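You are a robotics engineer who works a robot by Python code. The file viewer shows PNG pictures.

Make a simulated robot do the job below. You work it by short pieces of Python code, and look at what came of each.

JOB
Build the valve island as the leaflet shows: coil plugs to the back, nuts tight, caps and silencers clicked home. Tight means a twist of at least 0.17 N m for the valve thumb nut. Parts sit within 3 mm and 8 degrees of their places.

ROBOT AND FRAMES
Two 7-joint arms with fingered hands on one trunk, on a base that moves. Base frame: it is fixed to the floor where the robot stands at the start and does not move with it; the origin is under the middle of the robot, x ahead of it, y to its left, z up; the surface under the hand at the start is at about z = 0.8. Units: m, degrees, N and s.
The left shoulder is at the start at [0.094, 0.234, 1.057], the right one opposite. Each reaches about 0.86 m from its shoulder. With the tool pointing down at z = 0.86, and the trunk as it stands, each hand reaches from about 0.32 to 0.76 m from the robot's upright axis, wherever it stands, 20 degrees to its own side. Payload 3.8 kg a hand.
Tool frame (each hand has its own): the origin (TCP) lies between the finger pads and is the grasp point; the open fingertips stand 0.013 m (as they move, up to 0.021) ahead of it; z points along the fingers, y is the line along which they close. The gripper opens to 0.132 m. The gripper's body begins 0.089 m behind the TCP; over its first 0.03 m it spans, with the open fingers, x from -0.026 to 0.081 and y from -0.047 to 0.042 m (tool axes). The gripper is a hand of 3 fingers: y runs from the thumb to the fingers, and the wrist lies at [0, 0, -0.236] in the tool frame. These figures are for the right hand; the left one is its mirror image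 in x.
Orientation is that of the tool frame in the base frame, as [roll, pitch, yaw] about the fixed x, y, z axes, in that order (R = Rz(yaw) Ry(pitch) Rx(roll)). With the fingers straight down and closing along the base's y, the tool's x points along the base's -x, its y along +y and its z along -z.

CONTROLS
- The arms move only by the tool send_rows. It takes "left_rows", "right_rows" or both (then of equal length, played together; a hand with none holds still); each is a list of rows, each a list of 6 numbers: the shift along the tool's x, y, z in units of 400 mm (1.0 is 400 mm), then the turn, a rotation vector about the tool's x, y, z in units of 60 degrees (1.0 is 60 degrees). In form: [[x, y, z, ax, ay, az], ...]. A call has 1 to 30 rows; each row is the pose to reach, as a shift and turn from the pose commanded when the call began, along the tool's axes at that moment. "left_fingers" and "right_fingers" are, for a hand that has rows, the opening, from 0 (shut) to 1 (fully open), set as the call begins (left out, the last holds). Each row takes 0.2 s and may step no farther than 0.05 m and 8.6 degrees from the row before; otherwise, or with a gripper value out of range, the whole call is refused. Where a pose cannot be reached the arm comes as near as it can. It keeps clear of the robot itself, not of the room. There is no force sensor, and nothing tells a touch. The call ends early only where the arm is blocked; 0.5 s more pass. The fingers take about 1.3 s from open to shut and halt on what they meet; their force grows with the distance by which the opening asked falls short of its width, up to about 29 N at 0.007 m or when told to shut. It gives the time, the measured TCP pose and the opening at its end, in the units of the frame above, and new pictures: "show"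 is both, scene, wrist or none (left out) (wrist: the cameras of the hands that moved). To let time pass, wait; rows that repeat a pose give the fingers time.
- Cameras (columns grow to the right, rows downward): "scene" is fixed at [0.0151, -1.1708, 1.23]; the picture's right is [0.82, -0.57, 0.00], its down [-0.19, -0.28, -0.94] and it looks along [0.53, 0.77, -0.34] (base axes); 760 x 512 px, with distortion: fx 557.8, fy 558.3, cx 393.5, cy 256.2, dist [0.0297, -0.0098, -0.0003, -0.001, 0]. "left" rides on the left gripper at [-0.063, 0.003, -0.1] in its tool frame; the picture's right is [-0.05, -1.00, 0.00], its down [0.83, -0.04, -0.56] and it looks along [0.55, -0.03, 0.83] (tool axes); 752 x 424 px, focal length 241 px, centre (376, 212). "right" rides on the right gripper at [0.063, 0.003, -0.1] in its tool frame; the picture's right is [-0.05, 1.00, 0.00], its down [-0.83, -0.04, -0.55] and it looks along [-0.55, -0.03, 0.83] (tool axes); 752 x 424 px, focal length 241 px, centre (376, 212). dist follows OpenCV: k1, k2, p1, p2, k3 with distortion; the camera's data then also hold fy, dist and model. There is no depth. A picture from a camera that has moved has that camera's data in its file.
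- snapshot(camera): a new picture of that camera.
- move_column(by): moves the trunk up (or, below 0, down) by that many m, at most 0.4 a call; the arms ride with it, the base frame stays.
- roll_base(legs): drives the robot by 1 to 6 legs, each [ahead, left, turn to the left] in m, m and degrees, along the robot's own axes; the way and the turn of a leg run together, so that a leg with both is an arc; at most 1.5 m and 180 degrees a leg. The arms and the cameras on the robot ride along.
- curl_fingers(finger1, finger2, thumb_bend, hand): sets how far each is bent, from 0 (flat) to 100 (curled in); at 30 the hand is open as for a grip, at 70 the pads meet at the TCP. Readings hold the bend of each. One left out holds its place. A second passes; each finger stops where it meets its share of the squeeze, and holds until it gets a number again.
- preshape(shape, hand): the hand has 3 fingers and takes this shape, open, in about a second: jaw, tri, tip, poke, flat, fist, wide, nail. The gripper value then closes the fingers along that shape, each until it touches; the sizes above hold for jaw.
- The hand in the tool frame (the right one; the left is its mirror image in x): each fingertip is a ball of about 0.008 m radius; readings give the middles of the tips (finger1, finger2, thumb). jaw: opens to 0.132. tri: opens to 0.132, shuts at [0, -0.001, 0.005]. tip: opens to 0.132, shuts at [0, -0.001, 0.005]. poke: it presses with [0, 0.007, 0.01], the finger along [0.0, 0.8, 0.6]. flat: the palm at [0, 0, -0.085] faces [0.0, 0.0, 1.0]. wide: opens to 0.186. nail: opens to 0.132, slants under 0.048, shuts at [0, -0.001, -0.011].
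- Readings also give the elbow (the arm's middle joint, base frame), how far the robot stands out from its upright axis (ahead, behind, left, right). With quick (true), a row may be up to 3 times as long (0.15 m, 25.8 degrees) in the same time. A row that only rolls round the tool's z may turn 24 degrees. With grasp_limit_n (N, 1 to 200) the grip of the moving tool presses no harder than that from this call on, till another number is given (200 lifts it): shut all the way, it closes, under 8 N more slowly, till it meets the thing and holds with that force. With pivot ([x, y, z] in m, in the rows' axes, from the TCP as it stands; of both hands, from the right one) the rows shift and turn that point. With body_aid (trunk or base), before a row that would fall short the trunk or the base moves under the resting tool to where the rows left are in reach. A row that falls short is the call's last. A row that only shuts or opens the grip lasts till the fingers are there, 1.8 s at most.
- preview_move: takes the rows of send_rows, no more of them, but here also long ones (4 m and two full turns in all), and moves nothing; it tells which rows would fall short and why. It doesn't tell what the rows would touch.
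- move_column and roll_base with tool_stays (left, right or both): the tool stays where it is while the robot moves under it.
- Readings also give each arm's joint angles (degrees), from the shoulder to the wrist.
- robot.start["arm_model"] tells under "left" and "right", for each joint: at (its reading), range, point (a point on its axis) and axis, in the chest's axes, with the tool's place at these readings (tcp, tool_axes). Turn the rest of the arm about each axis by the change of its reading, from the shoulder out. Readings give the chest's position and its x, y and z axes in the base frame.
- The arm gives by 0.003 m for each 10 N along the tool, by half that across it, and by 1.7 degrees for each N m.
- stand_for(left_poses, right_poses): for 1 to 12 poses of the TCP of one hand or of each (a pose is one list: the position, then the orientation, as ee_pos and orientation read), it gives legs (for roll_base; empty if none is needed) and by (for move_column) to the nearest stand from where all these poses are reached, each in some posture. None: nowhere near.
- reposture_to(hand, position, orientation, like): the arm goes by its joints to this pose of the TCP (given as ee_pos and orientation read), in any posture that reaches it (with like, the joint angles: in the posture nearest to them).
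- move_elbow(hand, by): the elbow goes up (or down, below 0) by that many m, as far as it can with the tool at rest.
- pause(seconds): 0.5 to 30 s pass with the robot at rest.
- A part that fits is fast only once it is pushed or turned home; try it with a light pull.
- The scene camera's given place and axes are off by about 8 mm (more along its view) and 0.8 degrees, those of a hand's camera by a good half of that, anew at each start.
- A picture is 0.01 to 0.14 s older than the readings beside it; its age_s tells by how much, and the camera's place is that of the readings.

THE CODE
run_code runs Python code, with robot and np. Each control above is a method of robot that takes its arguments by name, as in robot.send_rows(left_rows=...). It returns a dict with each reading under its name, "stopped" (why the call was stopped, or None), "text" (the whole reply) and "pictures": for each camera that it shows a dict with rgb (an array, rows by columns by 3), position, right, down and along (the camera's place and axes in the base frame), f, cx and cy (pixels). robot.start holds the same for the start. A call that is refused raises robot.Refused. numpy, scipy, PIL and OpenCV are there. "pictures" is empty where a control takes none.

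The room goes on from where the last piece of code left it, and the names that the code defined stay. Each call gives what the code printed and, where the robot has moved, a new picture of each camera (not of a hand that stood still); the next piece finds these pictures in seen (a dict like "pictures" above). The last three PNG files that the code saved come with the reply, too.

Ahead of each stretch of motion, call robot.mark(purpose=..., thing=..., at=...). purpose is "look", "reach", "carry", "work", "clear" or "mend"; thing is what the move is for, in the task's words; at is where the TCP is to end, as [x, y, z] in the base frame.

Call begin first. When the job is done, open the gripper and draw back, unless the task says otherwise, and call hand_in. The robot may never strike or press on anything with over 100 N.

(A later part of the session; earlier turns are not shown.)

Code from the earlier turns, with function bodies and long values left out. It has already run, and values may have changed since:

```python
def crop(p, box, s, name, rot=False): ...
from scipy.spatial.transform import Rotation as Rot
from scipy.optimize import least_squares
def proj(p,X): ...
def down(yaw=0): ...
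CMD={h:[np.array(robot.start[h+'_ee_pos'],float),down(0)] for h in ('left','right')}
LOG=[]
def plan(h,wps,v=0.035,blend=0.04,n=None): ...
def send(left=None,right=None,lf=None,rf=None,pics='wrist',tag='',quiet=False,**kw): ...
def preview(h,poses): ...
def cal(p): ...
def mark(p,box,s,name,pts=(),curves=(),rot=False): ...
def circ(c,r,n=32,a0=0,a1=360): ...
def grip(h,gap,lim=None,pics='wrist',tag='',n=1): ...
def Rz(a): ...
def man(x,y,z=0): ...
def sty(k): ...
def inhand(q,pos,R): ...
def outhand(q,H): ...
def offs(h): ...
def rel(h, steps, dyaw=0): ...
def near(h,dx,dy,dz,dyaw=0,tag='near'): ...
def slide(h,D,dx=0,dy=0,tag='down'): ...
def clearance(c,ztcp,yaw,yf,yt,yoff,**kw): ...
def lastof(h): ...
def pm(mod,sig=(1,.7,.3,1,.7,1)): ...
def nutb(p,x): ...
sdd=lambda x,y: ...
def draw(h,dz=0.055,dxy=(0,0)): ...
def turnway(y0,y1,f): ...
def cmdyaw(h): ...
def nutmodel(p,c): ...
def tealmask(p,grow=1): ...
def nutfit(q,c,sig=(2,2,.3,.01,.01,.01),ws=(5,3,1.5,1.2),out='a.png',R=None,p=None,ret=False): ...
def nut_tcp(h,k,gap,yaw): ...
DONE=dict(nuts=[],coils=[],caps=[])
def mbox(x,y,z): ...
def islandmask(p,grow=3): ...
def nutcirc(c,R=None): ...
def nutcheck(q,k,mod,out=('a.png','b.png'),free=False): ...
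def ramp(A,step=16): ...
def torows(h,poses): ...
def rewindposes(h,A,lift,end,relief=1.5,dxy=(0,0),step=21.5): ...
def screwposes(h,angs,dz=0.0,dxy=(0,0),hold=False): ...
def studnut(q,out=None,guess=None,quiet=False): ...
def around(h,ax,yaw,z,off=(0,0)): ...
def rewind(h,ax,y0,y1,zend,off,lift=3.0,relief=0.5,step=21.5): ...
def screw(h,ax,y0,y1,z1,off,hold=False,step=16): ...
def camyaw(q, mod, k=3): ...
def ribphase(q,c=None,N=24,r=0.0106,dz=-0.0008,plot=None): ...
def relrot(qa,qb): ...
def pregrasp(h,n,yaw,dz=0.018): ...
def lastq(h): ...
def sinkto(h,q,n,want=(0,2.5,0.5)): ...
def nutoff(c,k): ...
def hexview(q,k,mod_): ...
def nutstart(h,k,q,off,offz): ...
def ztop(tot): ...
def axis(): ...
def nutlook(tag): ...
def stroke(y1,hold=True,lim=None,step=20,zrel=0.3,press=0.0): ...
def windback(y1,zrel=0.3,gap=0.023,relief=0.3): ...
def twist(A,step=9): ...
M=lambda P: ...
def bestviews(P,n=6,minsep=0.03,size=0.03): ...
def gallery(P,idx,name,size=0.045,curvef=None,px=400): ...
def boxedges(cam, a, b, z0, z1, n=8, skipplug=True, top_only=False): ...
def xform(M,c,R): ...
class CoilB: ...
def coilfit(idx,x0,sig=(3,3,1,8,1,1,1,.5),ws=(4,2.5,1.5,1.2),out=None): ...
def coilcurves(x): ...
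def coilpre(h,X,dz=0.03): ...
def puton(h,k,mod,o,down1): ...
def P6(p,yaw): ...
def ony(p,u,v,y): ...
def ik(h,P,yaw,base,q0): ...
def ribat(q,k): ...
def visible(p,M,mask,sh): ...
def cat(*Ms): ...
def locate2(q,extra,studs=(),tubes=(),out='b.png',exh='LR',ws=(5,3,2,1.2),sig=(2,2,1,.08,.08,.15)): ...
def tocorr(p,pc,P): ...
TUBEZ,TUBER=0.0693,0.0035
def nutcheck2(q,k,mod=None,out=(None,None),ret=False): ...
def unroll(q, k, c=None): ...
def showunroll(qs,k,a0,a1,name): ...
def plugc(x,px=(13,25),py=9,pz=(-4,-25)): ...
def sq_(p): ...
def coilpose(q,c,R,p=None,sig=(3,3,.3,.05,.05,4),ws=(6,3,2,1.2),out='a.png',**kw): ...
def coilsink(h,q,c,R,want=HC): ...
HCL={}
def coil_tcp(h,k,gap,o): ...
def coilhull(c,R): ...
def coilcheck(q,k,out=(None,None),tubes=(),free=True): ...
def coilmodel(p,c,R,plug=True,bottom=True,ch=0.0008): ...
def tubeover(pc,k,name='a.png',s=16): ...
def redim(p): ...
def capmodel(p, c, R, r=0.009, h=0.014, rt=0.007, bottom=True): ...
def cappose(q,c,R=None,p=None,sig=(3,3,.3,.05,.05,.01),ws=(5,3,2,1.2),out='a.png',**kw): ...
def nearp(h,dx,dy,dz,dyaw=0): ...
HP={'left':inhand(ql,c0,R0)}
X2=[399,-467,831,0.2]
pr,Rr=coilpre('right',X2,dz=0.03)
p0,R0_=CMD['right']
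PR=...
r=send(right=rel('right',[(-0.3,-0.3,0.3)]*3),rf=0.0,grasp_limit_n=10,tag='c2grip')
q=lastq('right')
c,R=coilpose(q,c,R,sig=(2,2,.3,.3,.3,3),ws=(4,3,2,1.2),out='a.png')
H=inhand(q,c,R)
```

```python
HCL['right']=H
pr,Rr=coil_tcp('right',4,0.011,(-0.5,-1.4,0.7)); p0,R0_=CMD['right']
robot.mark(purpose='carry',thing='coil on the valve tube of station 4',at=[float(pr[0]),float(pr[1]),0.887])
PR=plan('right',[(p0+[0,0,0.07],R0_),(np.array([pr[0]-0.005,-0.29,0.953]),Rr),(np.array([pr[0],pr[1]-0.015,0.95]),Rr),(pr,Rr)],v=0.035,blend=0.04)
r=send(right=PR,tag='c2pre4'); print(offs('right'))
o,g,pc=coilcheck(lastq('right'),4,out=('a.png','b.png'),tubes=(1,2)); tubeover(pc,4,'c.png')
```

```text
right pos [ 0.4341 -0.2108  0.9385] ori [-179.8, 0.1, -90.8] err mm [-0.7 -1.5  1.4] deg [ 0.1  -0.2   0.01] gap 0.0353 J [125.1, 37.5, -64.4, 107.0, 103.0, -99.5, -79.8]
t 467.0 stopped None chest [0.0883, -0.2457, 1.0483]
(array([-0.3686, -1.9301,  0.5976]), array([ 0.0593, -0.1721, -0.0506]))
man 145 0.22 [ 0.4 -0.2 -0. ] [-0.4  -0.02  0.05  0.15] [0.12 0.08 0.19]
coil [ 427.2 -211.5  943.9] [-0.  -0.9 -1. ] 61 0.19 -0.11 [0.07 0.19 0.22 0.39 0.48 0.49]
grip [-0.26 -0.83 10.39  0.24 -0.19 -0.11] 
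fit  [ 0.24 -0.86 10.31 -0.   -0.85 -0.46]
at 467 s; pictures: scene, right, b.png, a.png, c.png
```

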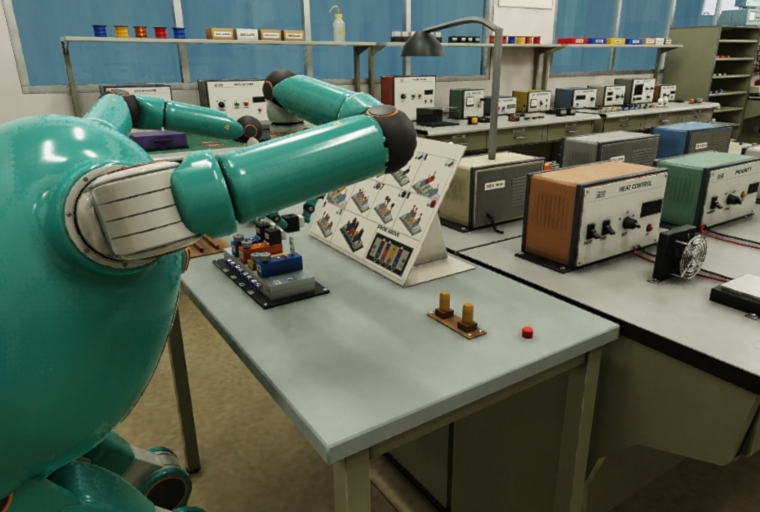

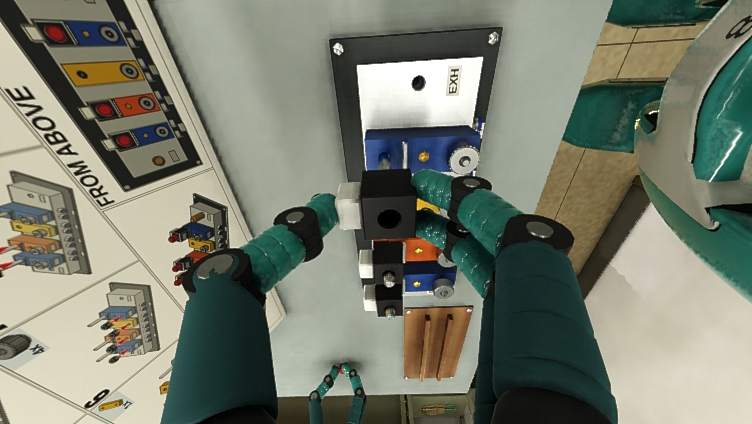

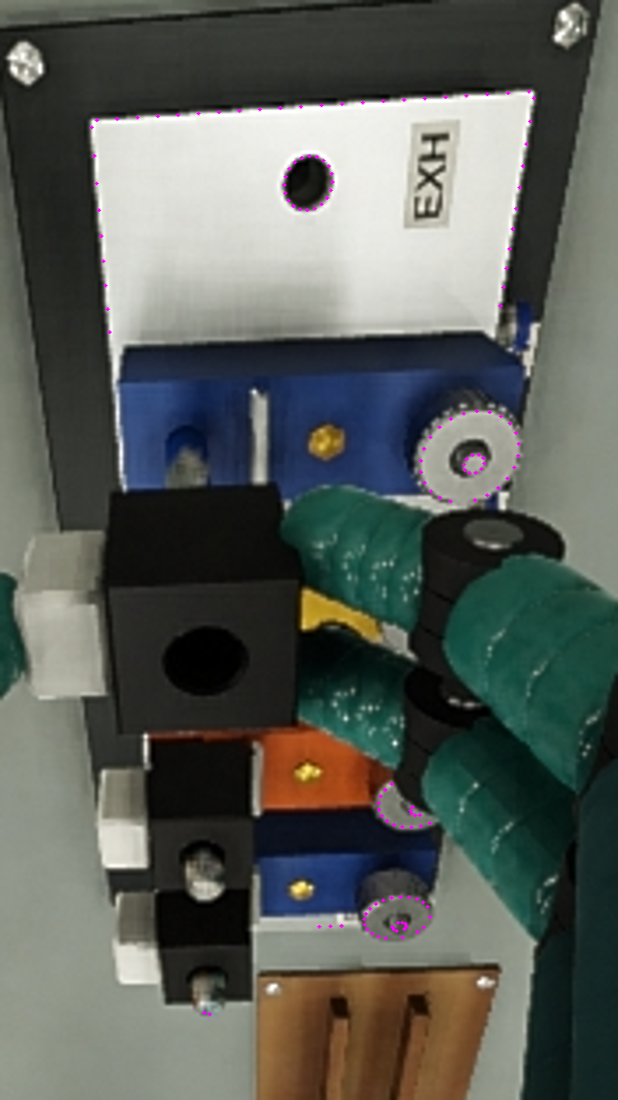

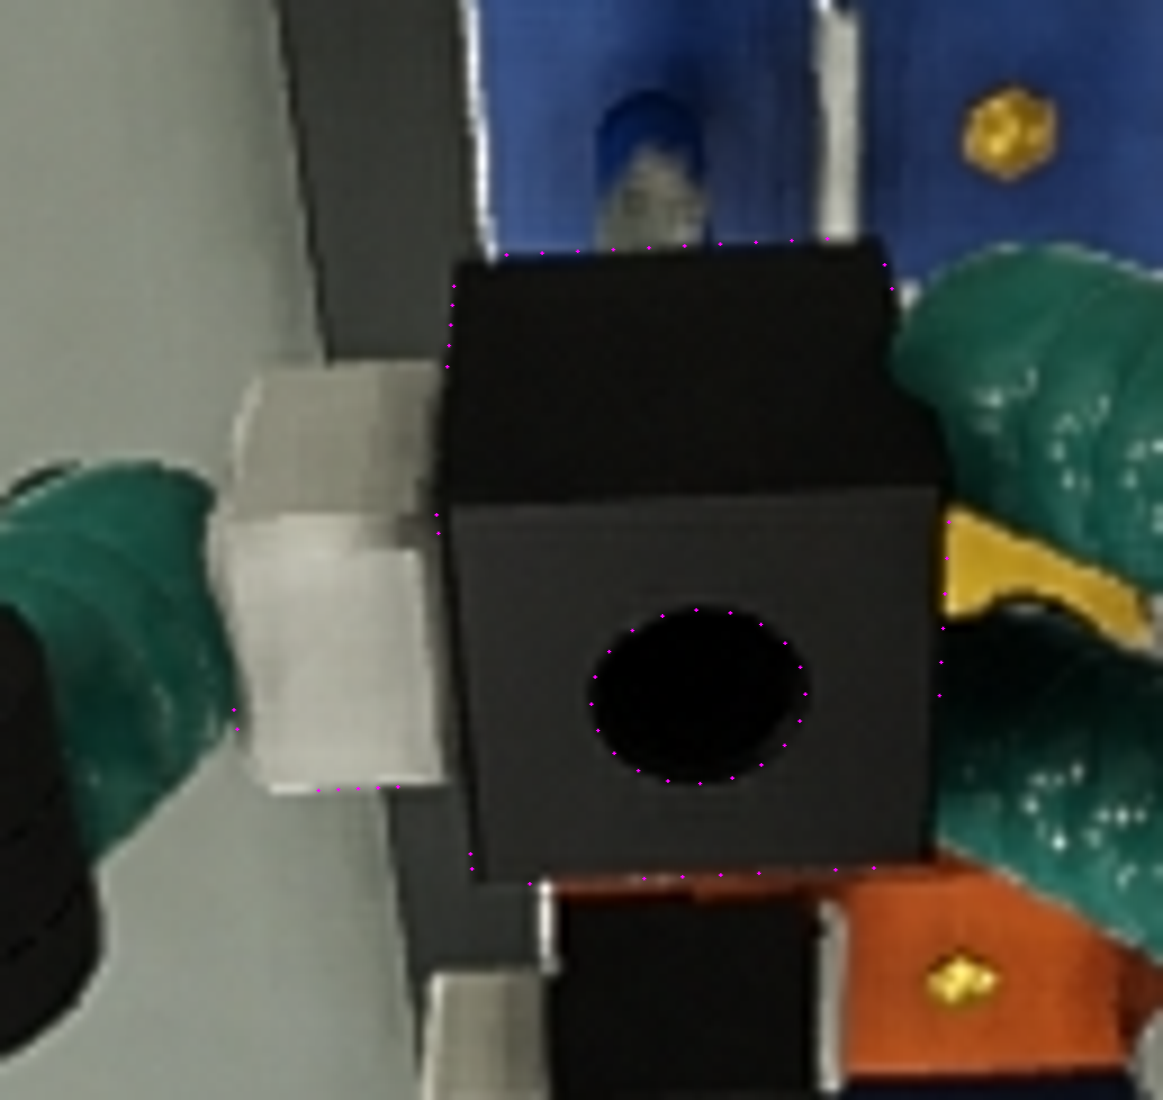

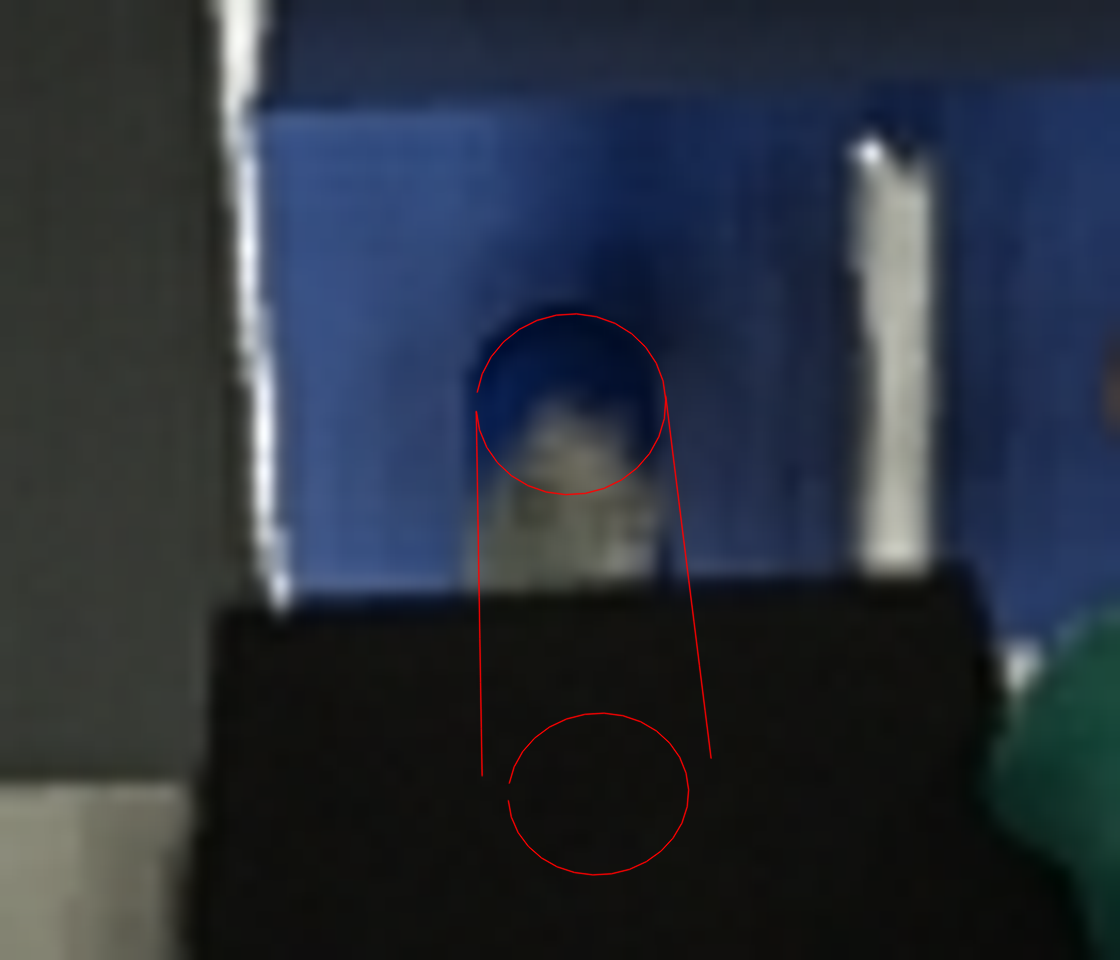

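```python
r=near('right',0.35,0.35,8.3,0.2,tag='c2near')
o,g,pc=coilcheck(lastq('right'),4,out=(None,None),tubes=(1,2))
```

```text
right pos [ 0.4363 -0.2095  0.9298] ori [-179.8, 0.1, -90.8] err mm [ 1.2 -0.6  1. ] deg [ 0.1  -0.2  -0.19] gap 0.0353 J [124.4, 37.3, -64.9, 107.1, 102.0, -98.9, -80.0]
t 468.1 stopped None chest [0.0883, -0.2457, 1.0483]
(array([ 1.2801, -0.9926,  0.8557]), array([ 0.1179, -0.2198, -0.2152]))
man 153 0.2 [ 0.9 -0.2  0.1] [-0.26 -0.01  0.    0.13] [0.11 0.07 0.16]
coil [ 428.4 -210.2  935.9] [-0.3 -0.6 -0.5] 63 0.18 -0.12 [0.07 0.22 0.26 0.4  0.52 0.51]
grip [ 0.95  0.36  2.5   0.13 -0.21  0.01] 
fit  [ 1.26  0.3   2.35 -0.29 -0.56  0.06]
at 468 s; pictures: scene, right
```

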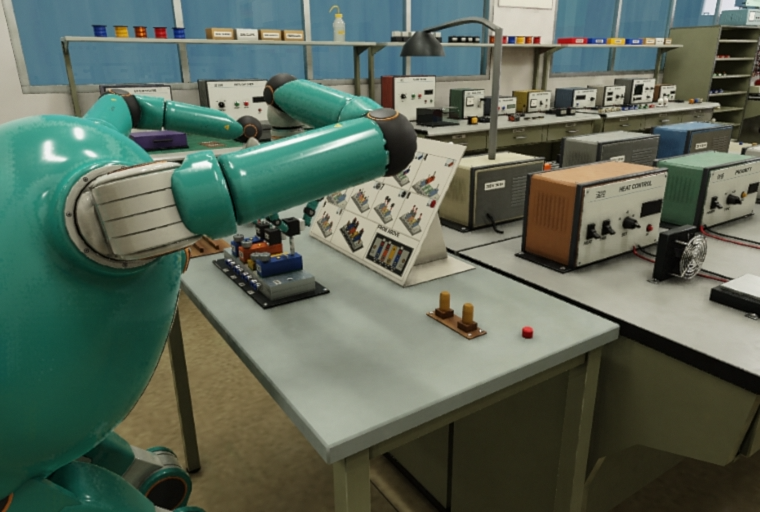

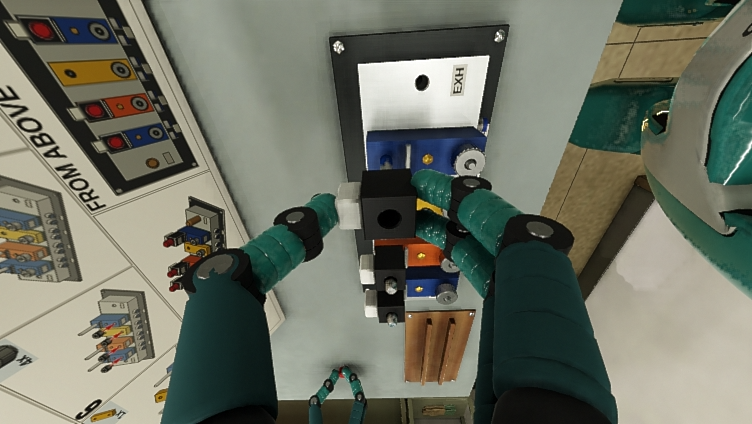

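```python
r=send(right=rel('right',[(-0.4,-0.4,-0.8),(-0.45,-0.45,-2.6),(-0.45,-0.45,-5.5),(-0.45,-0.45,-9)]),tag='c2in'); print(offs('right'))
o,g,pc=coilcheck(lastq('right'),4,out=(None,None),tubes=(1,2))
```

```text
right pos [ 0.4336 -0.2104  0.921 ] ori [-179.8, 0.1, -90.8] err mm [-1.1 -1.   1.2] deg [ 0.1  -0.2  -0.19] gap 0.0353 J [123.4, 37.4, -65.3, 108.2, 101.1, -98.3, -79.4]
t 469.3 stopped None chest [0.0884, -0.2456, 1.0483]
(array([-0.5413, -1.641 ,  0.8998]), array([ 0.1272, -0.2055, -0.2566]))
man 149 0.2 [0.6 0.1 0.5] [-0.18 -0.02  0.    0.12] [0.1  0.07 0.13]
coil [ 426.7 -211.1  926.6] [-0.3 -0.6 -0.4] 64 0.19 -0.15 [0.07 0.2  0.24 0.4  0.48 0.5 ]
grip [-0.7  -0.53 -6.89  0.05 -0.24 -0.03] 
fit  [-0.34 -0.61 -7.01 -0.29 -0.65  0.15]
at 469 s; pictures: scene, right
```

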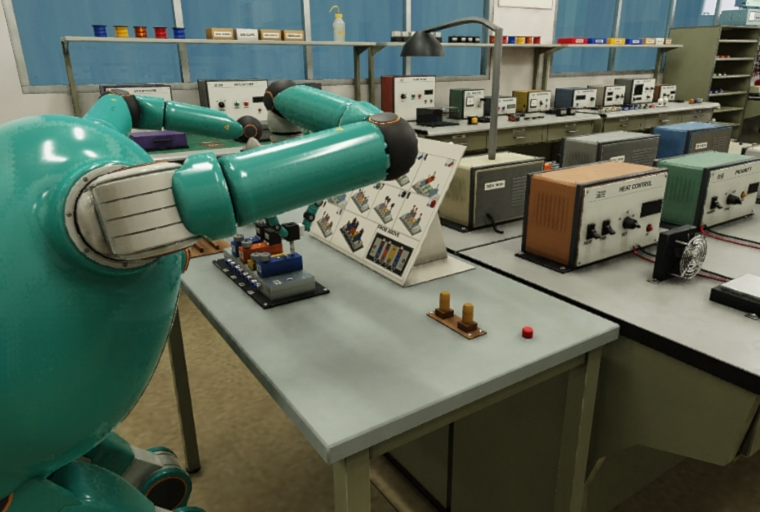

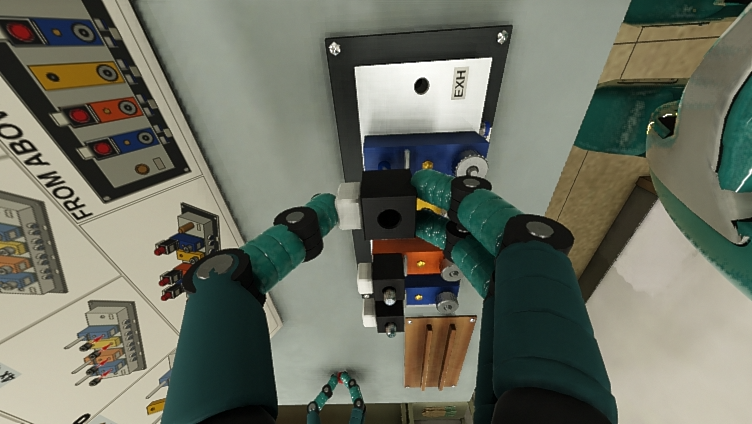

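```python
r=slide('right',34.0,0.6,0.25,tag='c2down')
o,g,pc=coilcheck(lastq('right'),4,out=('a.png',None),tubes=(1,2))
P=np.array([0.645,-0.628,0.815]); idx=bestviews(P); gallery(P,idx,'b.png',0.03,curvef=lambda p:[proj(p,circ(P,0.007,30)[0])])
```

```text
right pos [ 0.4338 -0.2105  0.8866] ori [-179.8, 0.2, -90.4] err mm [-1.5 -1.4  0.8] deg [ 0.2  -0.2   0.21] gap 0.0328 J [121.1, 37.0, -68.4, 109.4, 97.9, -95.3, -79.6]
t 471.3 stopped None chest [0.088, -0.246, 1.0478]
(array([-1.0366, -1.5682,  1.067 ]), array([ 0.1428, -0.1537,  0.1537]))
man 139 0.29 [ 0.1 -0.7  0.5] [-0.09  0.05 -0.07  0.19] [0.1  0.07 0.11]
coil [ 427.2 -210.3  893.5] [-3.3 -0.8  0.5] 57 0.34 0.12 [0.09 0.22 0.29 0.53 0.53 0.54]
grip [ -0.49   0.48 -40.19  -0.01  -0.24   0.5 ] 
fit  [  0.28  -1.41 -40.    -3.33  -0.8    1.05]
155 right n_at [ 0.634 -0.638  0.916]
126 right relax [ 0.43  -0.579  0.916]
153 right stand2 [ 0.421 -0.389  1.046]
4 right g1_above [ 0.3   -0.654  1.05 ]
149 right screw [ 0.352 -0.144  0.978]
95 right screw [ 0.307 -0.155  0.964]
at 471 s; pictures: scene, right, a.png, b.png
```

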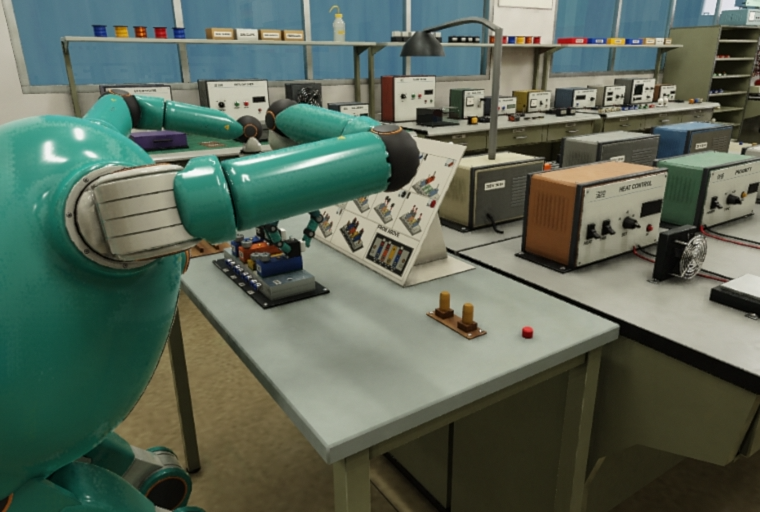

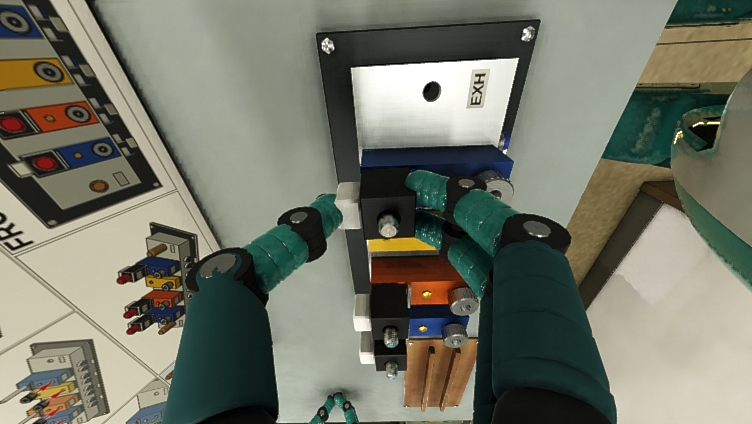

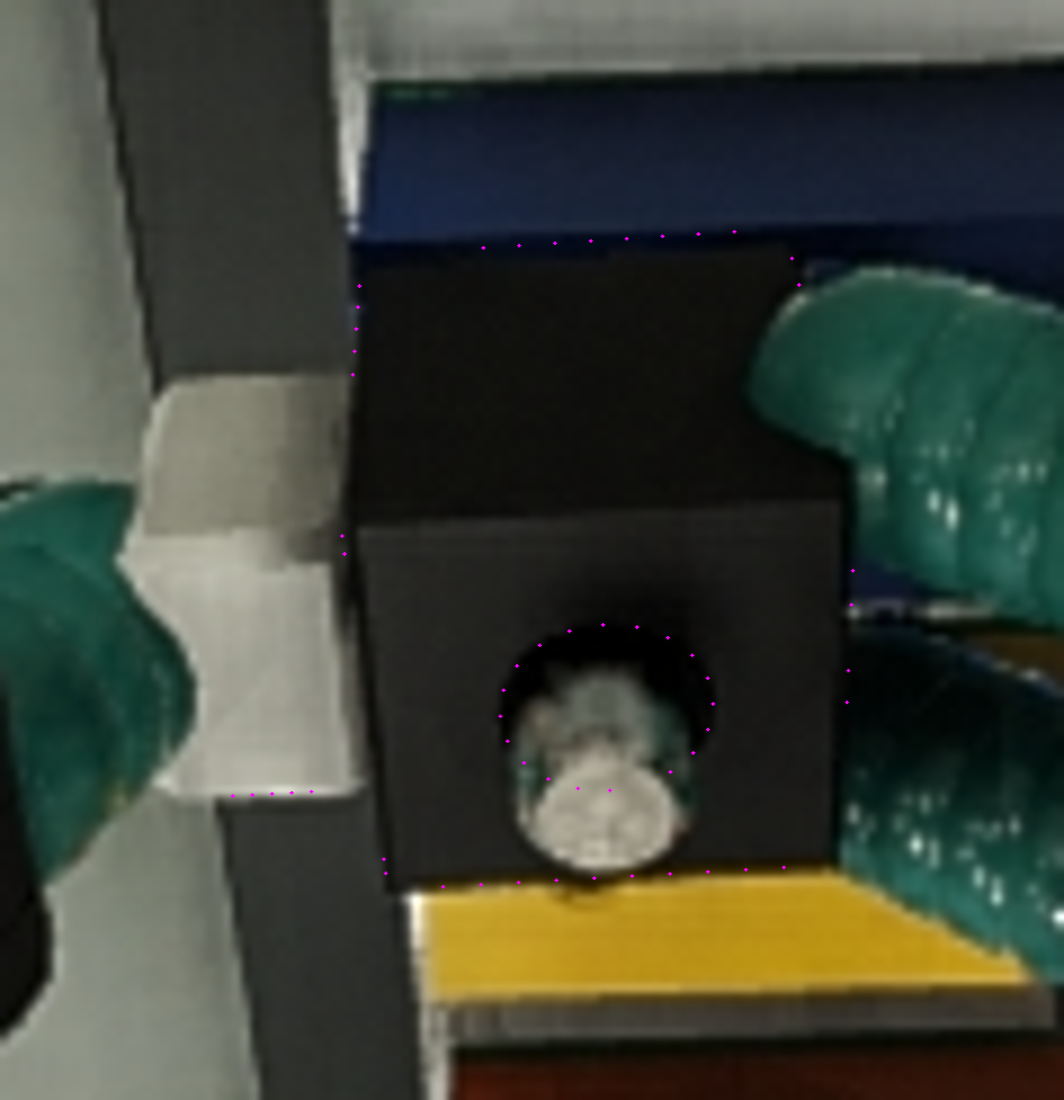

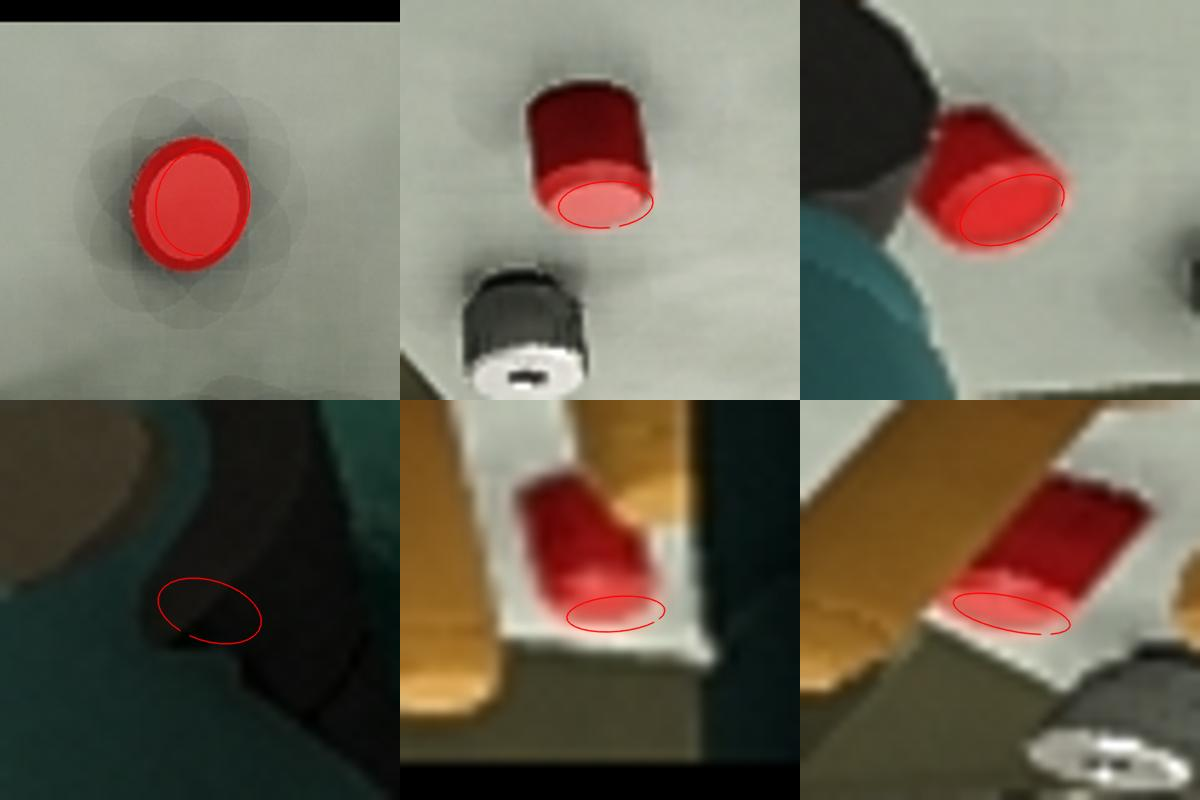

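```python
CAP1,_=cappose(LOG[155],np.array([0.645,-0.627,0.815]),out=None)
def cap_tcp(h,k,gap,yaw,o,aim=(0.0004,0)):
    R=down(yaw); return man(0.028+aim[0],sty(k)+aim[1],TUBEZ+gap+0.014)-R.apply(HP[h][0])-np.array(o)/1000,R
robot.mark(purpose='clear',thing='coil on station 4',at=[0.434,-0.21,0.94])
r=send(right=[tuple(CMD['right'])],rf=0.052,pics=None,quiet=True)
DONE['coils'].append(4)
pr,Rr=pregrasp('right',CAP1,70,dz=0.022); p0,R0_=CMD['right']
pl,Rl=cap_tcp('left',1,0.010,90,(2.5,0,2.3)); l0,RL0=CMD['left']
PR=plan('right',[(p0+[0,0,0.062],R0_),(np.array([0.50,-0.37,0.945]),Rr),(np.array([pr[0]-0.005,pr[1]+0.01,0.905]),Rr),(pr,Rr)],v=0.038,blend=0.03)
PL=plan('left',[(l0+[0,0,0.06],RL0),(np.array([pl[0]+0.015,pl[1]+0.09,0.945]),Rl),(np.array([pl[0],pl[1]+0.012,0.94]),Rl),(pl,Rl)],v=0.035,blend=0.04,n=len(PR))
print(len(PR),len(PL),pl,pr); preview('right',PR)
robot.mark(purpose='carry',thing='red cap on the tube of station 1 (left hand); the right hand reaches for the next red cap',at=[float(x) for x in pl])
r=send(left=PL,right=PR,tag='p0pre'); print(offs('left'),offs('right'))
```

```text
cap [ 645.8 -627.5  815. ] [-0.  0.  0.] 43 0.33 0.04 [0.08 0.09 0.29 0.05 0.05 0.01]
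20 20 [ 0.4284 -0.0679  0.9266] [ 0.6481 -0.6272  0.8363]
every row is in reach
right fingertips at the last pose, as now bent (base frame): [[0.612, -0.628, 0.832], [0.621, -0.606, 0.832], [0.681, -0.64, 0.833]]
left pos [ 0.4302 -0.0662  0.9297] ori [-179.9, -0.1, -89.7] err mm [1.8 1.7 3.1] deg [-0.1 -0.1  0.3] gap 0.0055 J [120.5, 78.9, -67.4, 129.1, -70.0, 93.2, 79.3]
right pos [ 0.6481 -0.6276  0.836 ] ori [-179.9, 0.0, -109.9] err mm [-0.  -0.4 -0.3] deg [-0.03 -0.09  0.1 ] gap 0.0522 J [100.7, 74.9, -65.4, 73.0, 92.4, -91.0, -138.1]
t 477.0 stopped None chest [0.0869, -0.2451, 1.0498]
(array([1.7367, 1.1195, 3.4676]), array([-0.1142, -0.1472,  0.2784])) (array([-0.6356, -0.7281, -0.1313]), array([-0.0113, -0.112 ,  0.1065]))
at 477 s; pictures: scene, right, left
```

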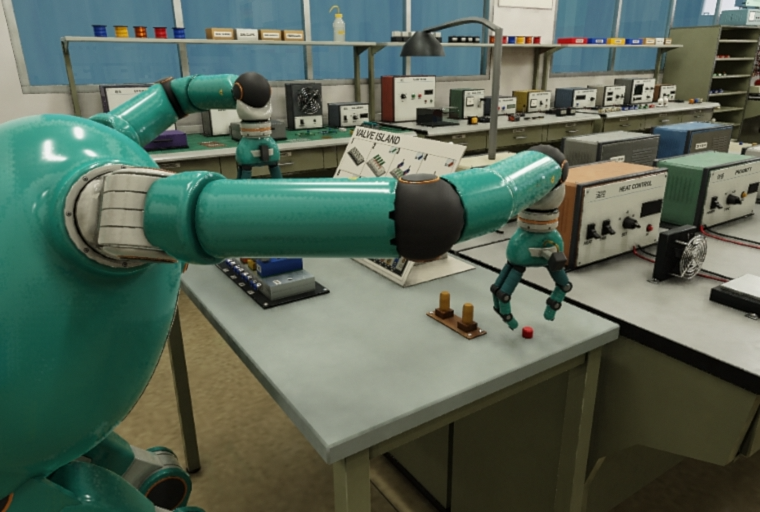

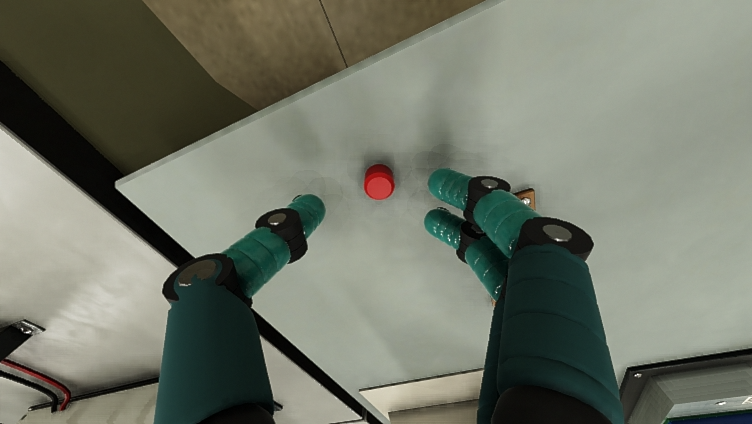

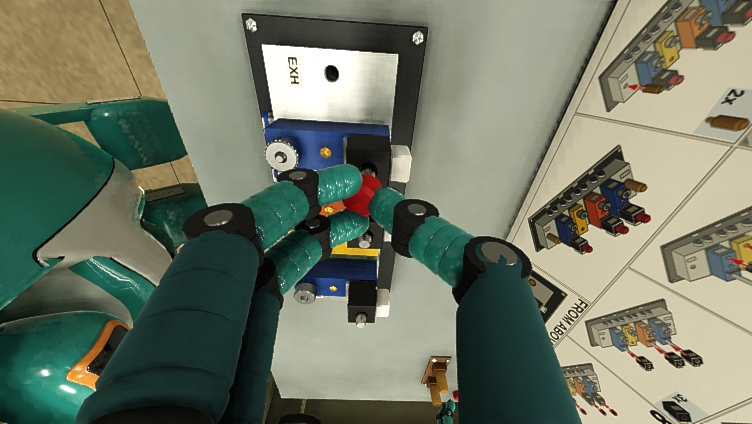

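```python
ql=lastq('left'); print(r['left_fingertips'],r['left_bend'])
crop(ql,(320,145,410,235),12,'a.png')
q0=[x for x in LOG if x['cam']=='left' and x['tag']=='c1in'][-1]; crop(q0,(320,145,410,235),12,'b.png')
```

```text
[[-0.0127, 0.011, 0.004], [0.0119, 0.0068, 0.0038], [0.0002, -0.0073, 0.003]] [68.0, 71.0, 69.0]
at 477 s; pictures: a.png, b.png
```

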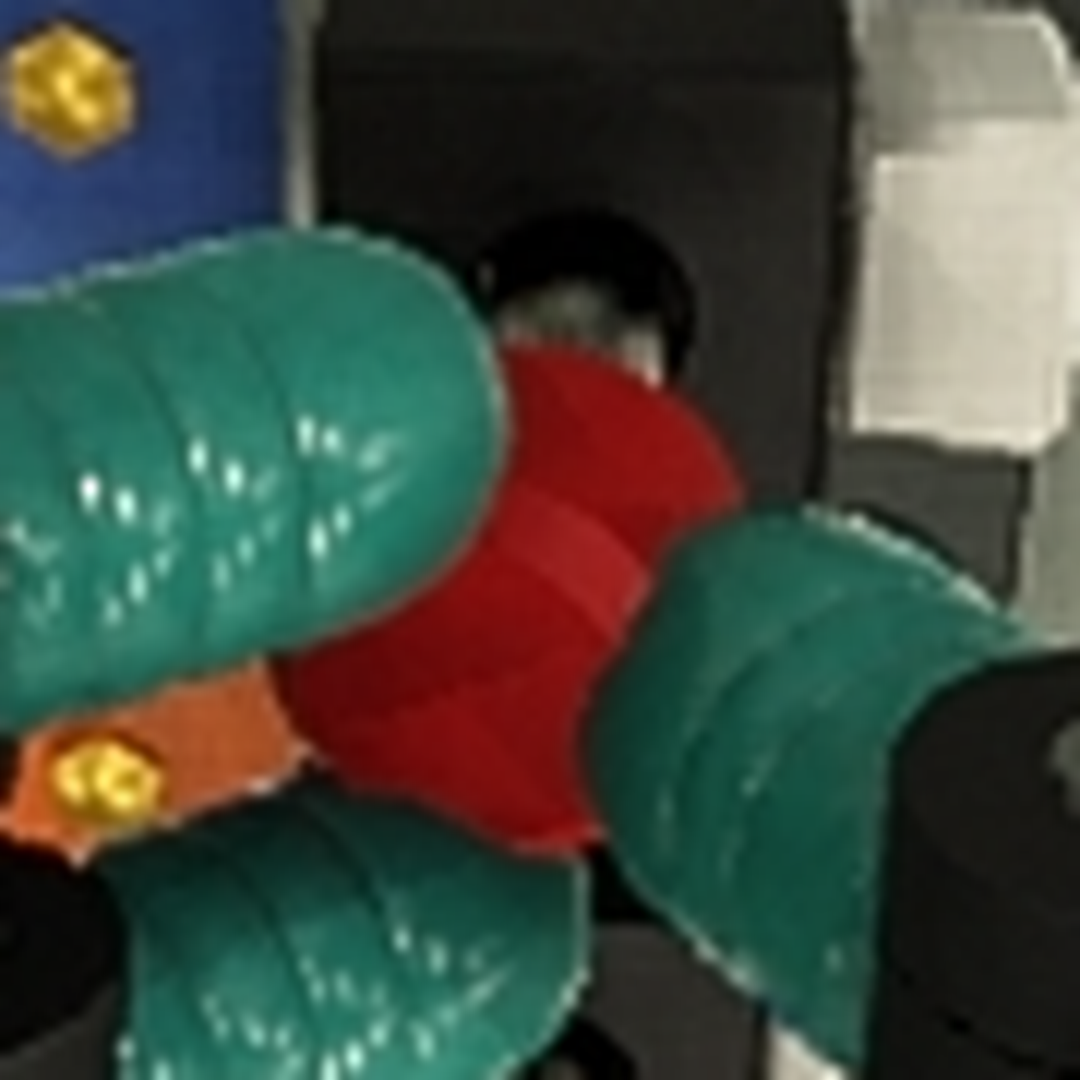

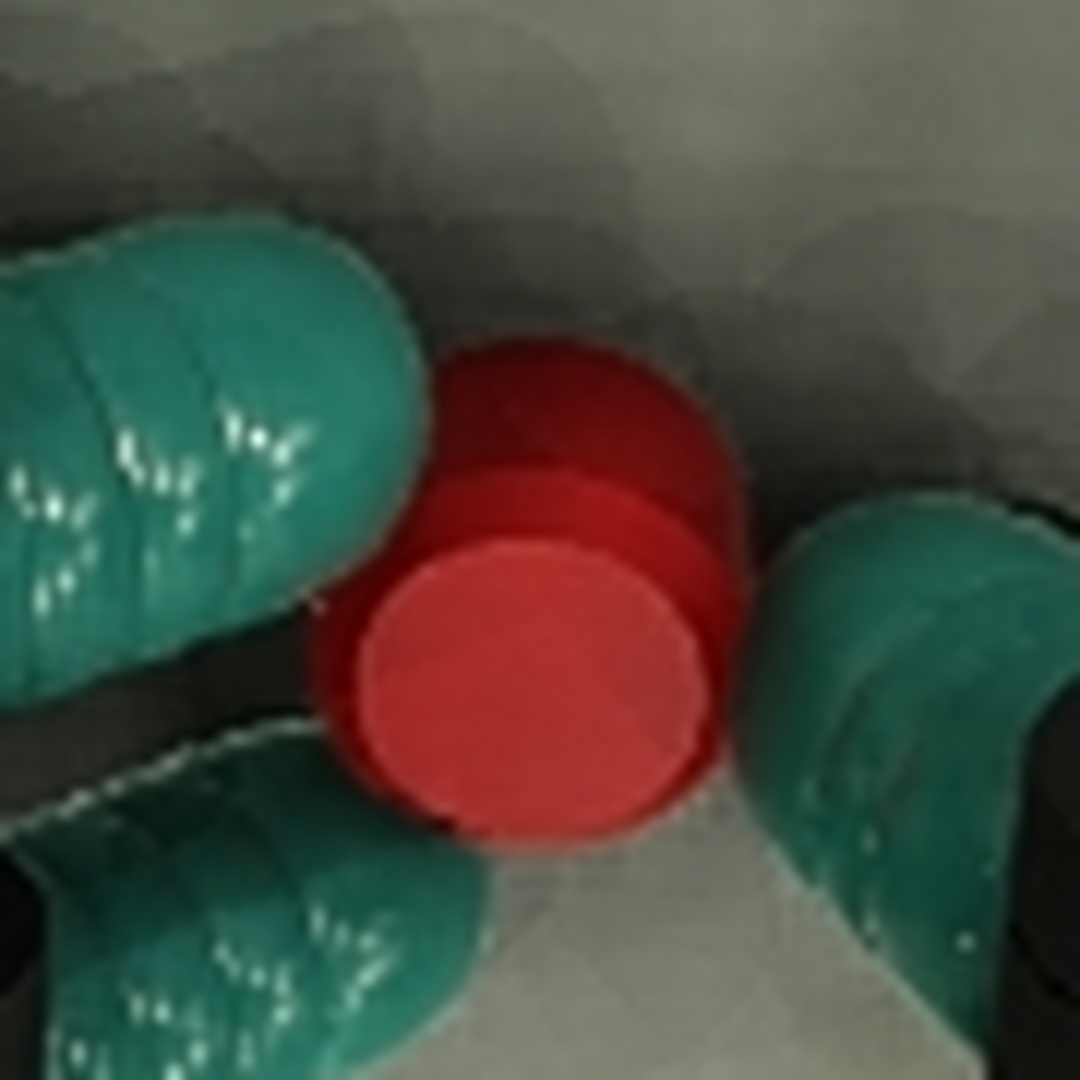

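```python
for i,x in enumerate(LOG):
    if i>=178:
        rr=x['rd']
        print(i,x['cam'],x['tag'],rr.get('time_s'),rr.get('left_finger_gap'),rr.get('right_finger_gap'),[t[1] for t in rr.get('left_fingertips',[])],[t[1] for t in rr.get('right_fingertips',[])])
print()
last=None
for i,x in enumerate(LOG[:178]):
    rr=x['rd']; t=rr.get('time_s')
    if t!=last and i>25 and i<160: print(i,x['cam'],x['tag'],t,rr.get('left_finger_gap'),rr.get('right_finger_gap'))
    last=t
```

```text
178 right c_at 436.2 0.0593 0.0574 [0.0379, 0.0377, -0.0384] [0.0366, 0.0358, -0.0377]
179 left c_at 436.2 0.0593 0.0574 [0.0379, 0.0377, -0.0384] [0.0366, 0.0358, -0.0377]
180 right c_grip 437.7 0.0353 0.0574 [0.0266, 0.0256, -0.026] [0.0366, 0.0358, -0.0377]
181 left c_grip 437.7 0.0353 0.0574 [0.0266, 0.0256, -0.026] [0.0366, 0.0358, -0.0377]
182 right c_above 441.6 0.0356 0.0342 [0.0248, 0.0256, -0.026] [0.0255, 0.025, -0.0264]
183 left c_above 441.6 0.0356 0.0342 [0.0248, 0.0256, -0.026] [0.0255, 0.025, -0.0264]
184 left c0near 442.6 0.0356 0.0342 [0.0248, 0.0256, -0.026] [0.0255, 0.025, -0.0264]
185 left c0in 443.7 0.0356 0.0335 [0.0248, 0.0256, -0.026] [0.0255, 0.0243, -0.0256]
186 left c0down 445.6 0.0357 0.0331 [0.0248, 0.0256, -0.026] [0.0255, 0.0243, -0.0256]
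187 right c1hold 445.6 0.0357 0.0331 [0.0248, 0.0256, -0.026] [0.0255, 0.0243, -0.0256]
188 right c1pre 451.5 0.0516 0.0331 [0.0338, 0.0333, -0.0351] [0.0255, 0.0243, -0.0256]
189 left c1pre 451.5 0.0516 0.0331 [0.0338, 0.0333, -0.0351] [0.0255, 0.0243, -0.0256]
190 right c1near 452.8 0.036 0.0331 [0.0268, 0.0258, -0.0266] [0.0255, 0.0243, -0.0256]
191 left c1near 452.8 0.036 0.0331 [0.0268, 0.0258, -0.0266] [0.0255, 0.0243, -0.0256]
192 right c1in 454.1 0.0088 0.0331 [0.0145, 0.0111, -0.015] [0.0255, 0.0243, -0.0256]
193 left c1in 454.1 0.0088 0.0331 [0.0145, 0.0111, -0.015] [0.0255, 0.0243, -0.0256]
194 right c1down 456.2 0.0102 0.0331 [0.0145, 0.0104, -0.0118] [0.0255, 0.0243, -0.0256]
195 right c2pre 461.1 0.0093 0.0551 [0.0145, 0.0104, -0.0125] [0.0348, 0.0348, -0.0369]
196 right c2low 462.4 0.0093 0.0551 [0.0145, 0.0104, -0.0125] [0.0348, 0.0348, -0.0369]
197 right c2grip 463.9 0.0093 0.0355 [0.0145, 0.0104, -0.0125] [0.0258, 0.0265, -0.0263]
198 right c2pre4 467.0 0.0093 0.0353 [0.0145, 0.0104, -0.0125] [0.0252, 0.0265, -0.0263]
199 right c2near 468.1 0.0092 0.0353 [0.0145, 0.0104, -0.0125] [0.0252, 0.0265, -0.0263]
200 right c2in 469.3 0.0092 0.0353 [0.0145, 0.0104, -0.0125] [0.0252, 0.0265, -0.0263]
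201 right c2down 471.3 0.0067 0.0328 [0.011, 0.0068, -0.0081] [0.0214, 0.024, -0.0236]
202 right p0pre 477.0 0.0055 0.0522 [0.011, 0.0068, -0.0073] [0.0336, 0.033, -0.0352]
203 left p0pre 477.0 0.0055 0.0522 [0.011, 0.0068, -0.0073] [0.0336, 0.033, -0.0352]

26 left g3_re_grip 47.3 0.0225 0.0468
27 left g3_re_over 49.8 0.0227 0.0468
28 left g3_re_on 51.6 0.0201 0.0468
31 left g3_re2_pre 54.4 0.0369 0.0468
32 left g3_re2_low 56.7 0.0369 0.0468
33 left g3_pinch 58.4 0.037 0.0468
34 left g3_drawn 60.8 0.0366 0.0468
35 left g3_re3_low 62.1 0.0351 0.0468
36 left g3_re3_grip 63.2 0.024 0.0468
37 left g3_re3_over 65.9 0.0238 0.0468
38 left g3_re3_near 67.0 0.0238 0.0468
39 left g3_re3_on 67.8 0.0238 0.0468
40 left g3_re3_on2 68.7 0.0238 0.0468
41 left g3_re3_down 70.7 0.0238 0.0468
42 left g3_rel 72.5 0.0339 0.0468
43 left g4_pre 77.5 0.0993 0.0468
44 left g4_low 78.8 0.0993 0.0468
45 left g4_grip 80.2 0.0787 0.0468
46 left g4_over 83.9 0.0778 0.0468
47 left g4_near 85.0 0.0778 0.0468
48 left g4_down 87.3 0.0778 0.0468
49 left g4_rel 88.7 0.1019 0.0468
50 left v_pre 91.6 0.1019 0.0468
51 left v_grip 94.2 0.0793 0.0468
52 left v_over 98.1 0.0767 0.0468
53 left v_on 99.6 0.0767 0.0468
54 left v_down 101.7 0.0766 0.0468
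55 left v_rel 103.0 0.1023 0.0468
56 left v_pre 108.5 0.1024 0.0468
57 left v_grip 111.0 0.0761 0.0468
58 left v_over 116.7 0.076 0.0468
59 left v_on 118.1 0.076 0.0468
60 left v_down 120.3 0.076 0.0468
61 left v_rel 121.7 0.1037 0.0468
62 left v_pre 125.4 0.0952 0.0468
63 left v_grip 128.3 0.0749 0.0468
64 left v_over 132.0 0.0747 0.0468
65 left v_on 133.5 0.0747 0.0468
66 left v_down 135.5 0.0746 0.0468
67 left v_rel 137.1 0.1005 0.0468
68 right pl_pre 140.9 0.1006 0.0993
70 right pl_grip 143.4 0.1006 0.0781
71 right pl_over 147.5 0.1006 0.0765
72 right pl_near 148.5 0.1006 0.0765
73 right pl_down 150.8 0.1006 0.0765
74 right pl_rel 152.2 0.1006 0.0973
75 right n_pre 158.9 0.1006 0.0376
76 right n_at 159.8 0.1006 0.0376
77 right n_grip 161.7 0.1006 0.015
78 right n_above 165.5 0.1006 0.014
79 right n_near 166.8 0.1006 0.014
80 right n_on 167.9 0.1006 0.014
81 right n_on 168.8 0.1006 0.014
82 right n_on 169.6 0.1006 0.0141
83 right screw 172.2 0.1006 0.0145
84 right screw 174.7 0.1006 0.0142
85 right rewind 178.9 0.1006 0.0242
86 right screw 182.3 0.1006 0.0144
87 right screw 185.4 0.1006 0.014
88 right rewind 190.5 0.1006 0.0221
89 right screw 193.7 0.1006 0.0109
90 right screw 197.0 0.1006 0.0097
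91 right rewind 202.6 0.1006 0.0246
92 right screw 206.1 0.1006 0.0119
93 right screw 209.5 0.1006 0.012
94 right rewind 215.1 0.1006 0.0225
95 right screw 218.8 0.1006 0.0134
96 right screw 221.6 0.1006 0.0121
97 right open 223.1 0.1006 0.0204
98 right lift 224.2 0.1006 0.0225
99 right regrip 226.4 0.1006 0.0262
100 right twist 228.1 0.1006 0.0127
101 right twist 229.0 0.1006 0.0119
103 right open 230.1 0.1006 0.0274
105 right n_pre 234.4 0.0371 0.0273
107 right n_at 235.6 0.0371 0.0273
109 right n_grip 237.2 0.0129 0.0107
111 left n_above 239.9 0.0125 0.0108
112 left n_near 241.1 0.0125 0.0108
113 left n_near 241.8 0.0125 0.0108
114 left n_on 243.3 0.012 0.0103
115 left screw 247.3 0.0119 0.0104
116 left rewind 251.7 0.0206 0.0108
117 left screw 256.7 0.0114 0.0109
118 left rewind 261.8 0.0232 0.0108
119 left screw 266.9 0.0135 0.0108
120 left rewind 272.0 0.0237 0.0108
121 left screw 277.1 0.0134 0.0108
122 left rewind 281.8 0.0232 0.0109
123 left screw 285.3 0.0123 0.0109
124 left twist 286.9 0.0097 0.008
126 right relax 287.6 0.0085 0.0066
128 right open 288.8 0.0273 0.0288
130 left rewind 295.9 0.0212 0.0288
131 left twist 297.9 0.0082 0.0288
132 left twist 298.8 0.0078 0.0288
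133 left pull 299.6 0.0069 0.0288
134 right n_grip 301.2 0.0227 0.0123
136 right n_above 306.8 0.0593 0.0123
138 right n_near 308.1 0.0593 0.0123
139 right n_near 308.7 0.0593 0.0123
140 right n_on 310.2 0.0593 0.0123
141 right screw 313.9 0.0593 0.0128
142 right rewind 318.2 0.0593 0.0227
143 right screw 323.7 0.0593 0.0111
144 right rewind 329.6 0.0593 0.0206
145 right screw 334.1 0.0593 0.0102
146 right rewind 339.2 0.0593 0.0233
147 right screw 344.1 0.0593 0.0116
148 right rewind 349.2 0.0593 0.0221
149 right screw 353.3 0.0593 0.01
150 right twist 354.4 0.0593 0.0089
151 right n_off 357.0 0.0593 0.0276
152 left stand2 362.5 0.0593 0.0276
154 right n_pre 366.1 0.0593 0.0337
155 right n_at 367.1 0.0593 0.0337
156 right n_grip 368.4 0.0593 0.0123
157 right n_above 373.4 0.0593 0.0117
158 right n_near 374.6 0.0593 0.0117
159 right n_near 375.2 0.0593 0.0117
at 477 s; pictures: none, as the robot has not moved
```

```python
ql=lastq('left'); p=cal(ql)
cv=lambda L:np.array(L)/12+[320,145]-.5
obs=[(cv([(530,345),(600,352),(680,400),(740,480)]),0.009,-0.014),(cv([(530,480),(600,525),(648,580)]),0.009,-0.002),(cv([(490,540),(560,585),(618,640),(320,745),(400,800)]),0.007,0)]
c_0,_=outhand(ql,HP['left'])
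def pz(x): return c_0+x[:3]/1000,Rot.from_rotvec(np.radians([x[3],x[4],0]))
def f(x):
    c,R=pz(x); res=[]
    for U,rr,z in obs:
        C=proj(p,c+R.apply(circ((0,0,z),rr,400)[0])); res+=list(np.min(np.linalg.norm(U[:,None]-C[None],axis=2),axis=1))
    return np.r_[np.array(res)/0.4,x[:3]/[4,3,2],x[3:]/30]
so=least_squares(f,[-2,0,0,0,-20],diff_step=1e-2,x_scale=[1,1,1,5,5]); c,R=pz(so.x); print(np.round(so.x,1),np.round(so.fun,1))
Ht=inhand(ql,c,R); print(Ht[0]*1000); B=c+R.apply(circ((0,0,-.014),.009,60)[0]); print('lowest rim below TCP',(ql['tool'][0][2]-B[:,2].min())*1000, 'bottom centre',inhand(ql,c+R.apply([0,0,-.014]),R)[0]*1000)
mark(p,(320,145,410,235),12,'a.png',curves=[proj(p,c+R.apply(circ((0,0,z),rr,60)[0])) for _,rr,z in obs])
q=LOG[198]; p2=cal(q); P=np.array([0.47,0.06,0.801]); u=proj(p2,P); mark(p2,(250,230,520,424),4,'b.png',curves=[proj(p2,circ(P,0.02,40)[0]),proj(p2,circ(P,0.04,40)[0])])
q=LOG[2]; p2=cal(q); mark(p2,(0,0,752,424),1.6,'c.png',curves=[proj(p2,circ(P,0.02,40)[0]),proj(p2,circ(P,0.04,40)[0])])
```

```text
[ -2.8  -0.8  -1.4   0.3 -14.6] [ 0.5  0.4  0.3  0.1  0.3  0.5  0.9  0.3  0.8  1.6  1.5  1.5 -0.7 -0.3 -0.7  0.  -0.5]
[-0.5801  4.6877  2.7363]
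lowest rim below TCP 18.566090769614906 bottom centre [-0.6638  1.2059 16.2962]
at 477 s; pictures: a.png, b.png, c.png
```

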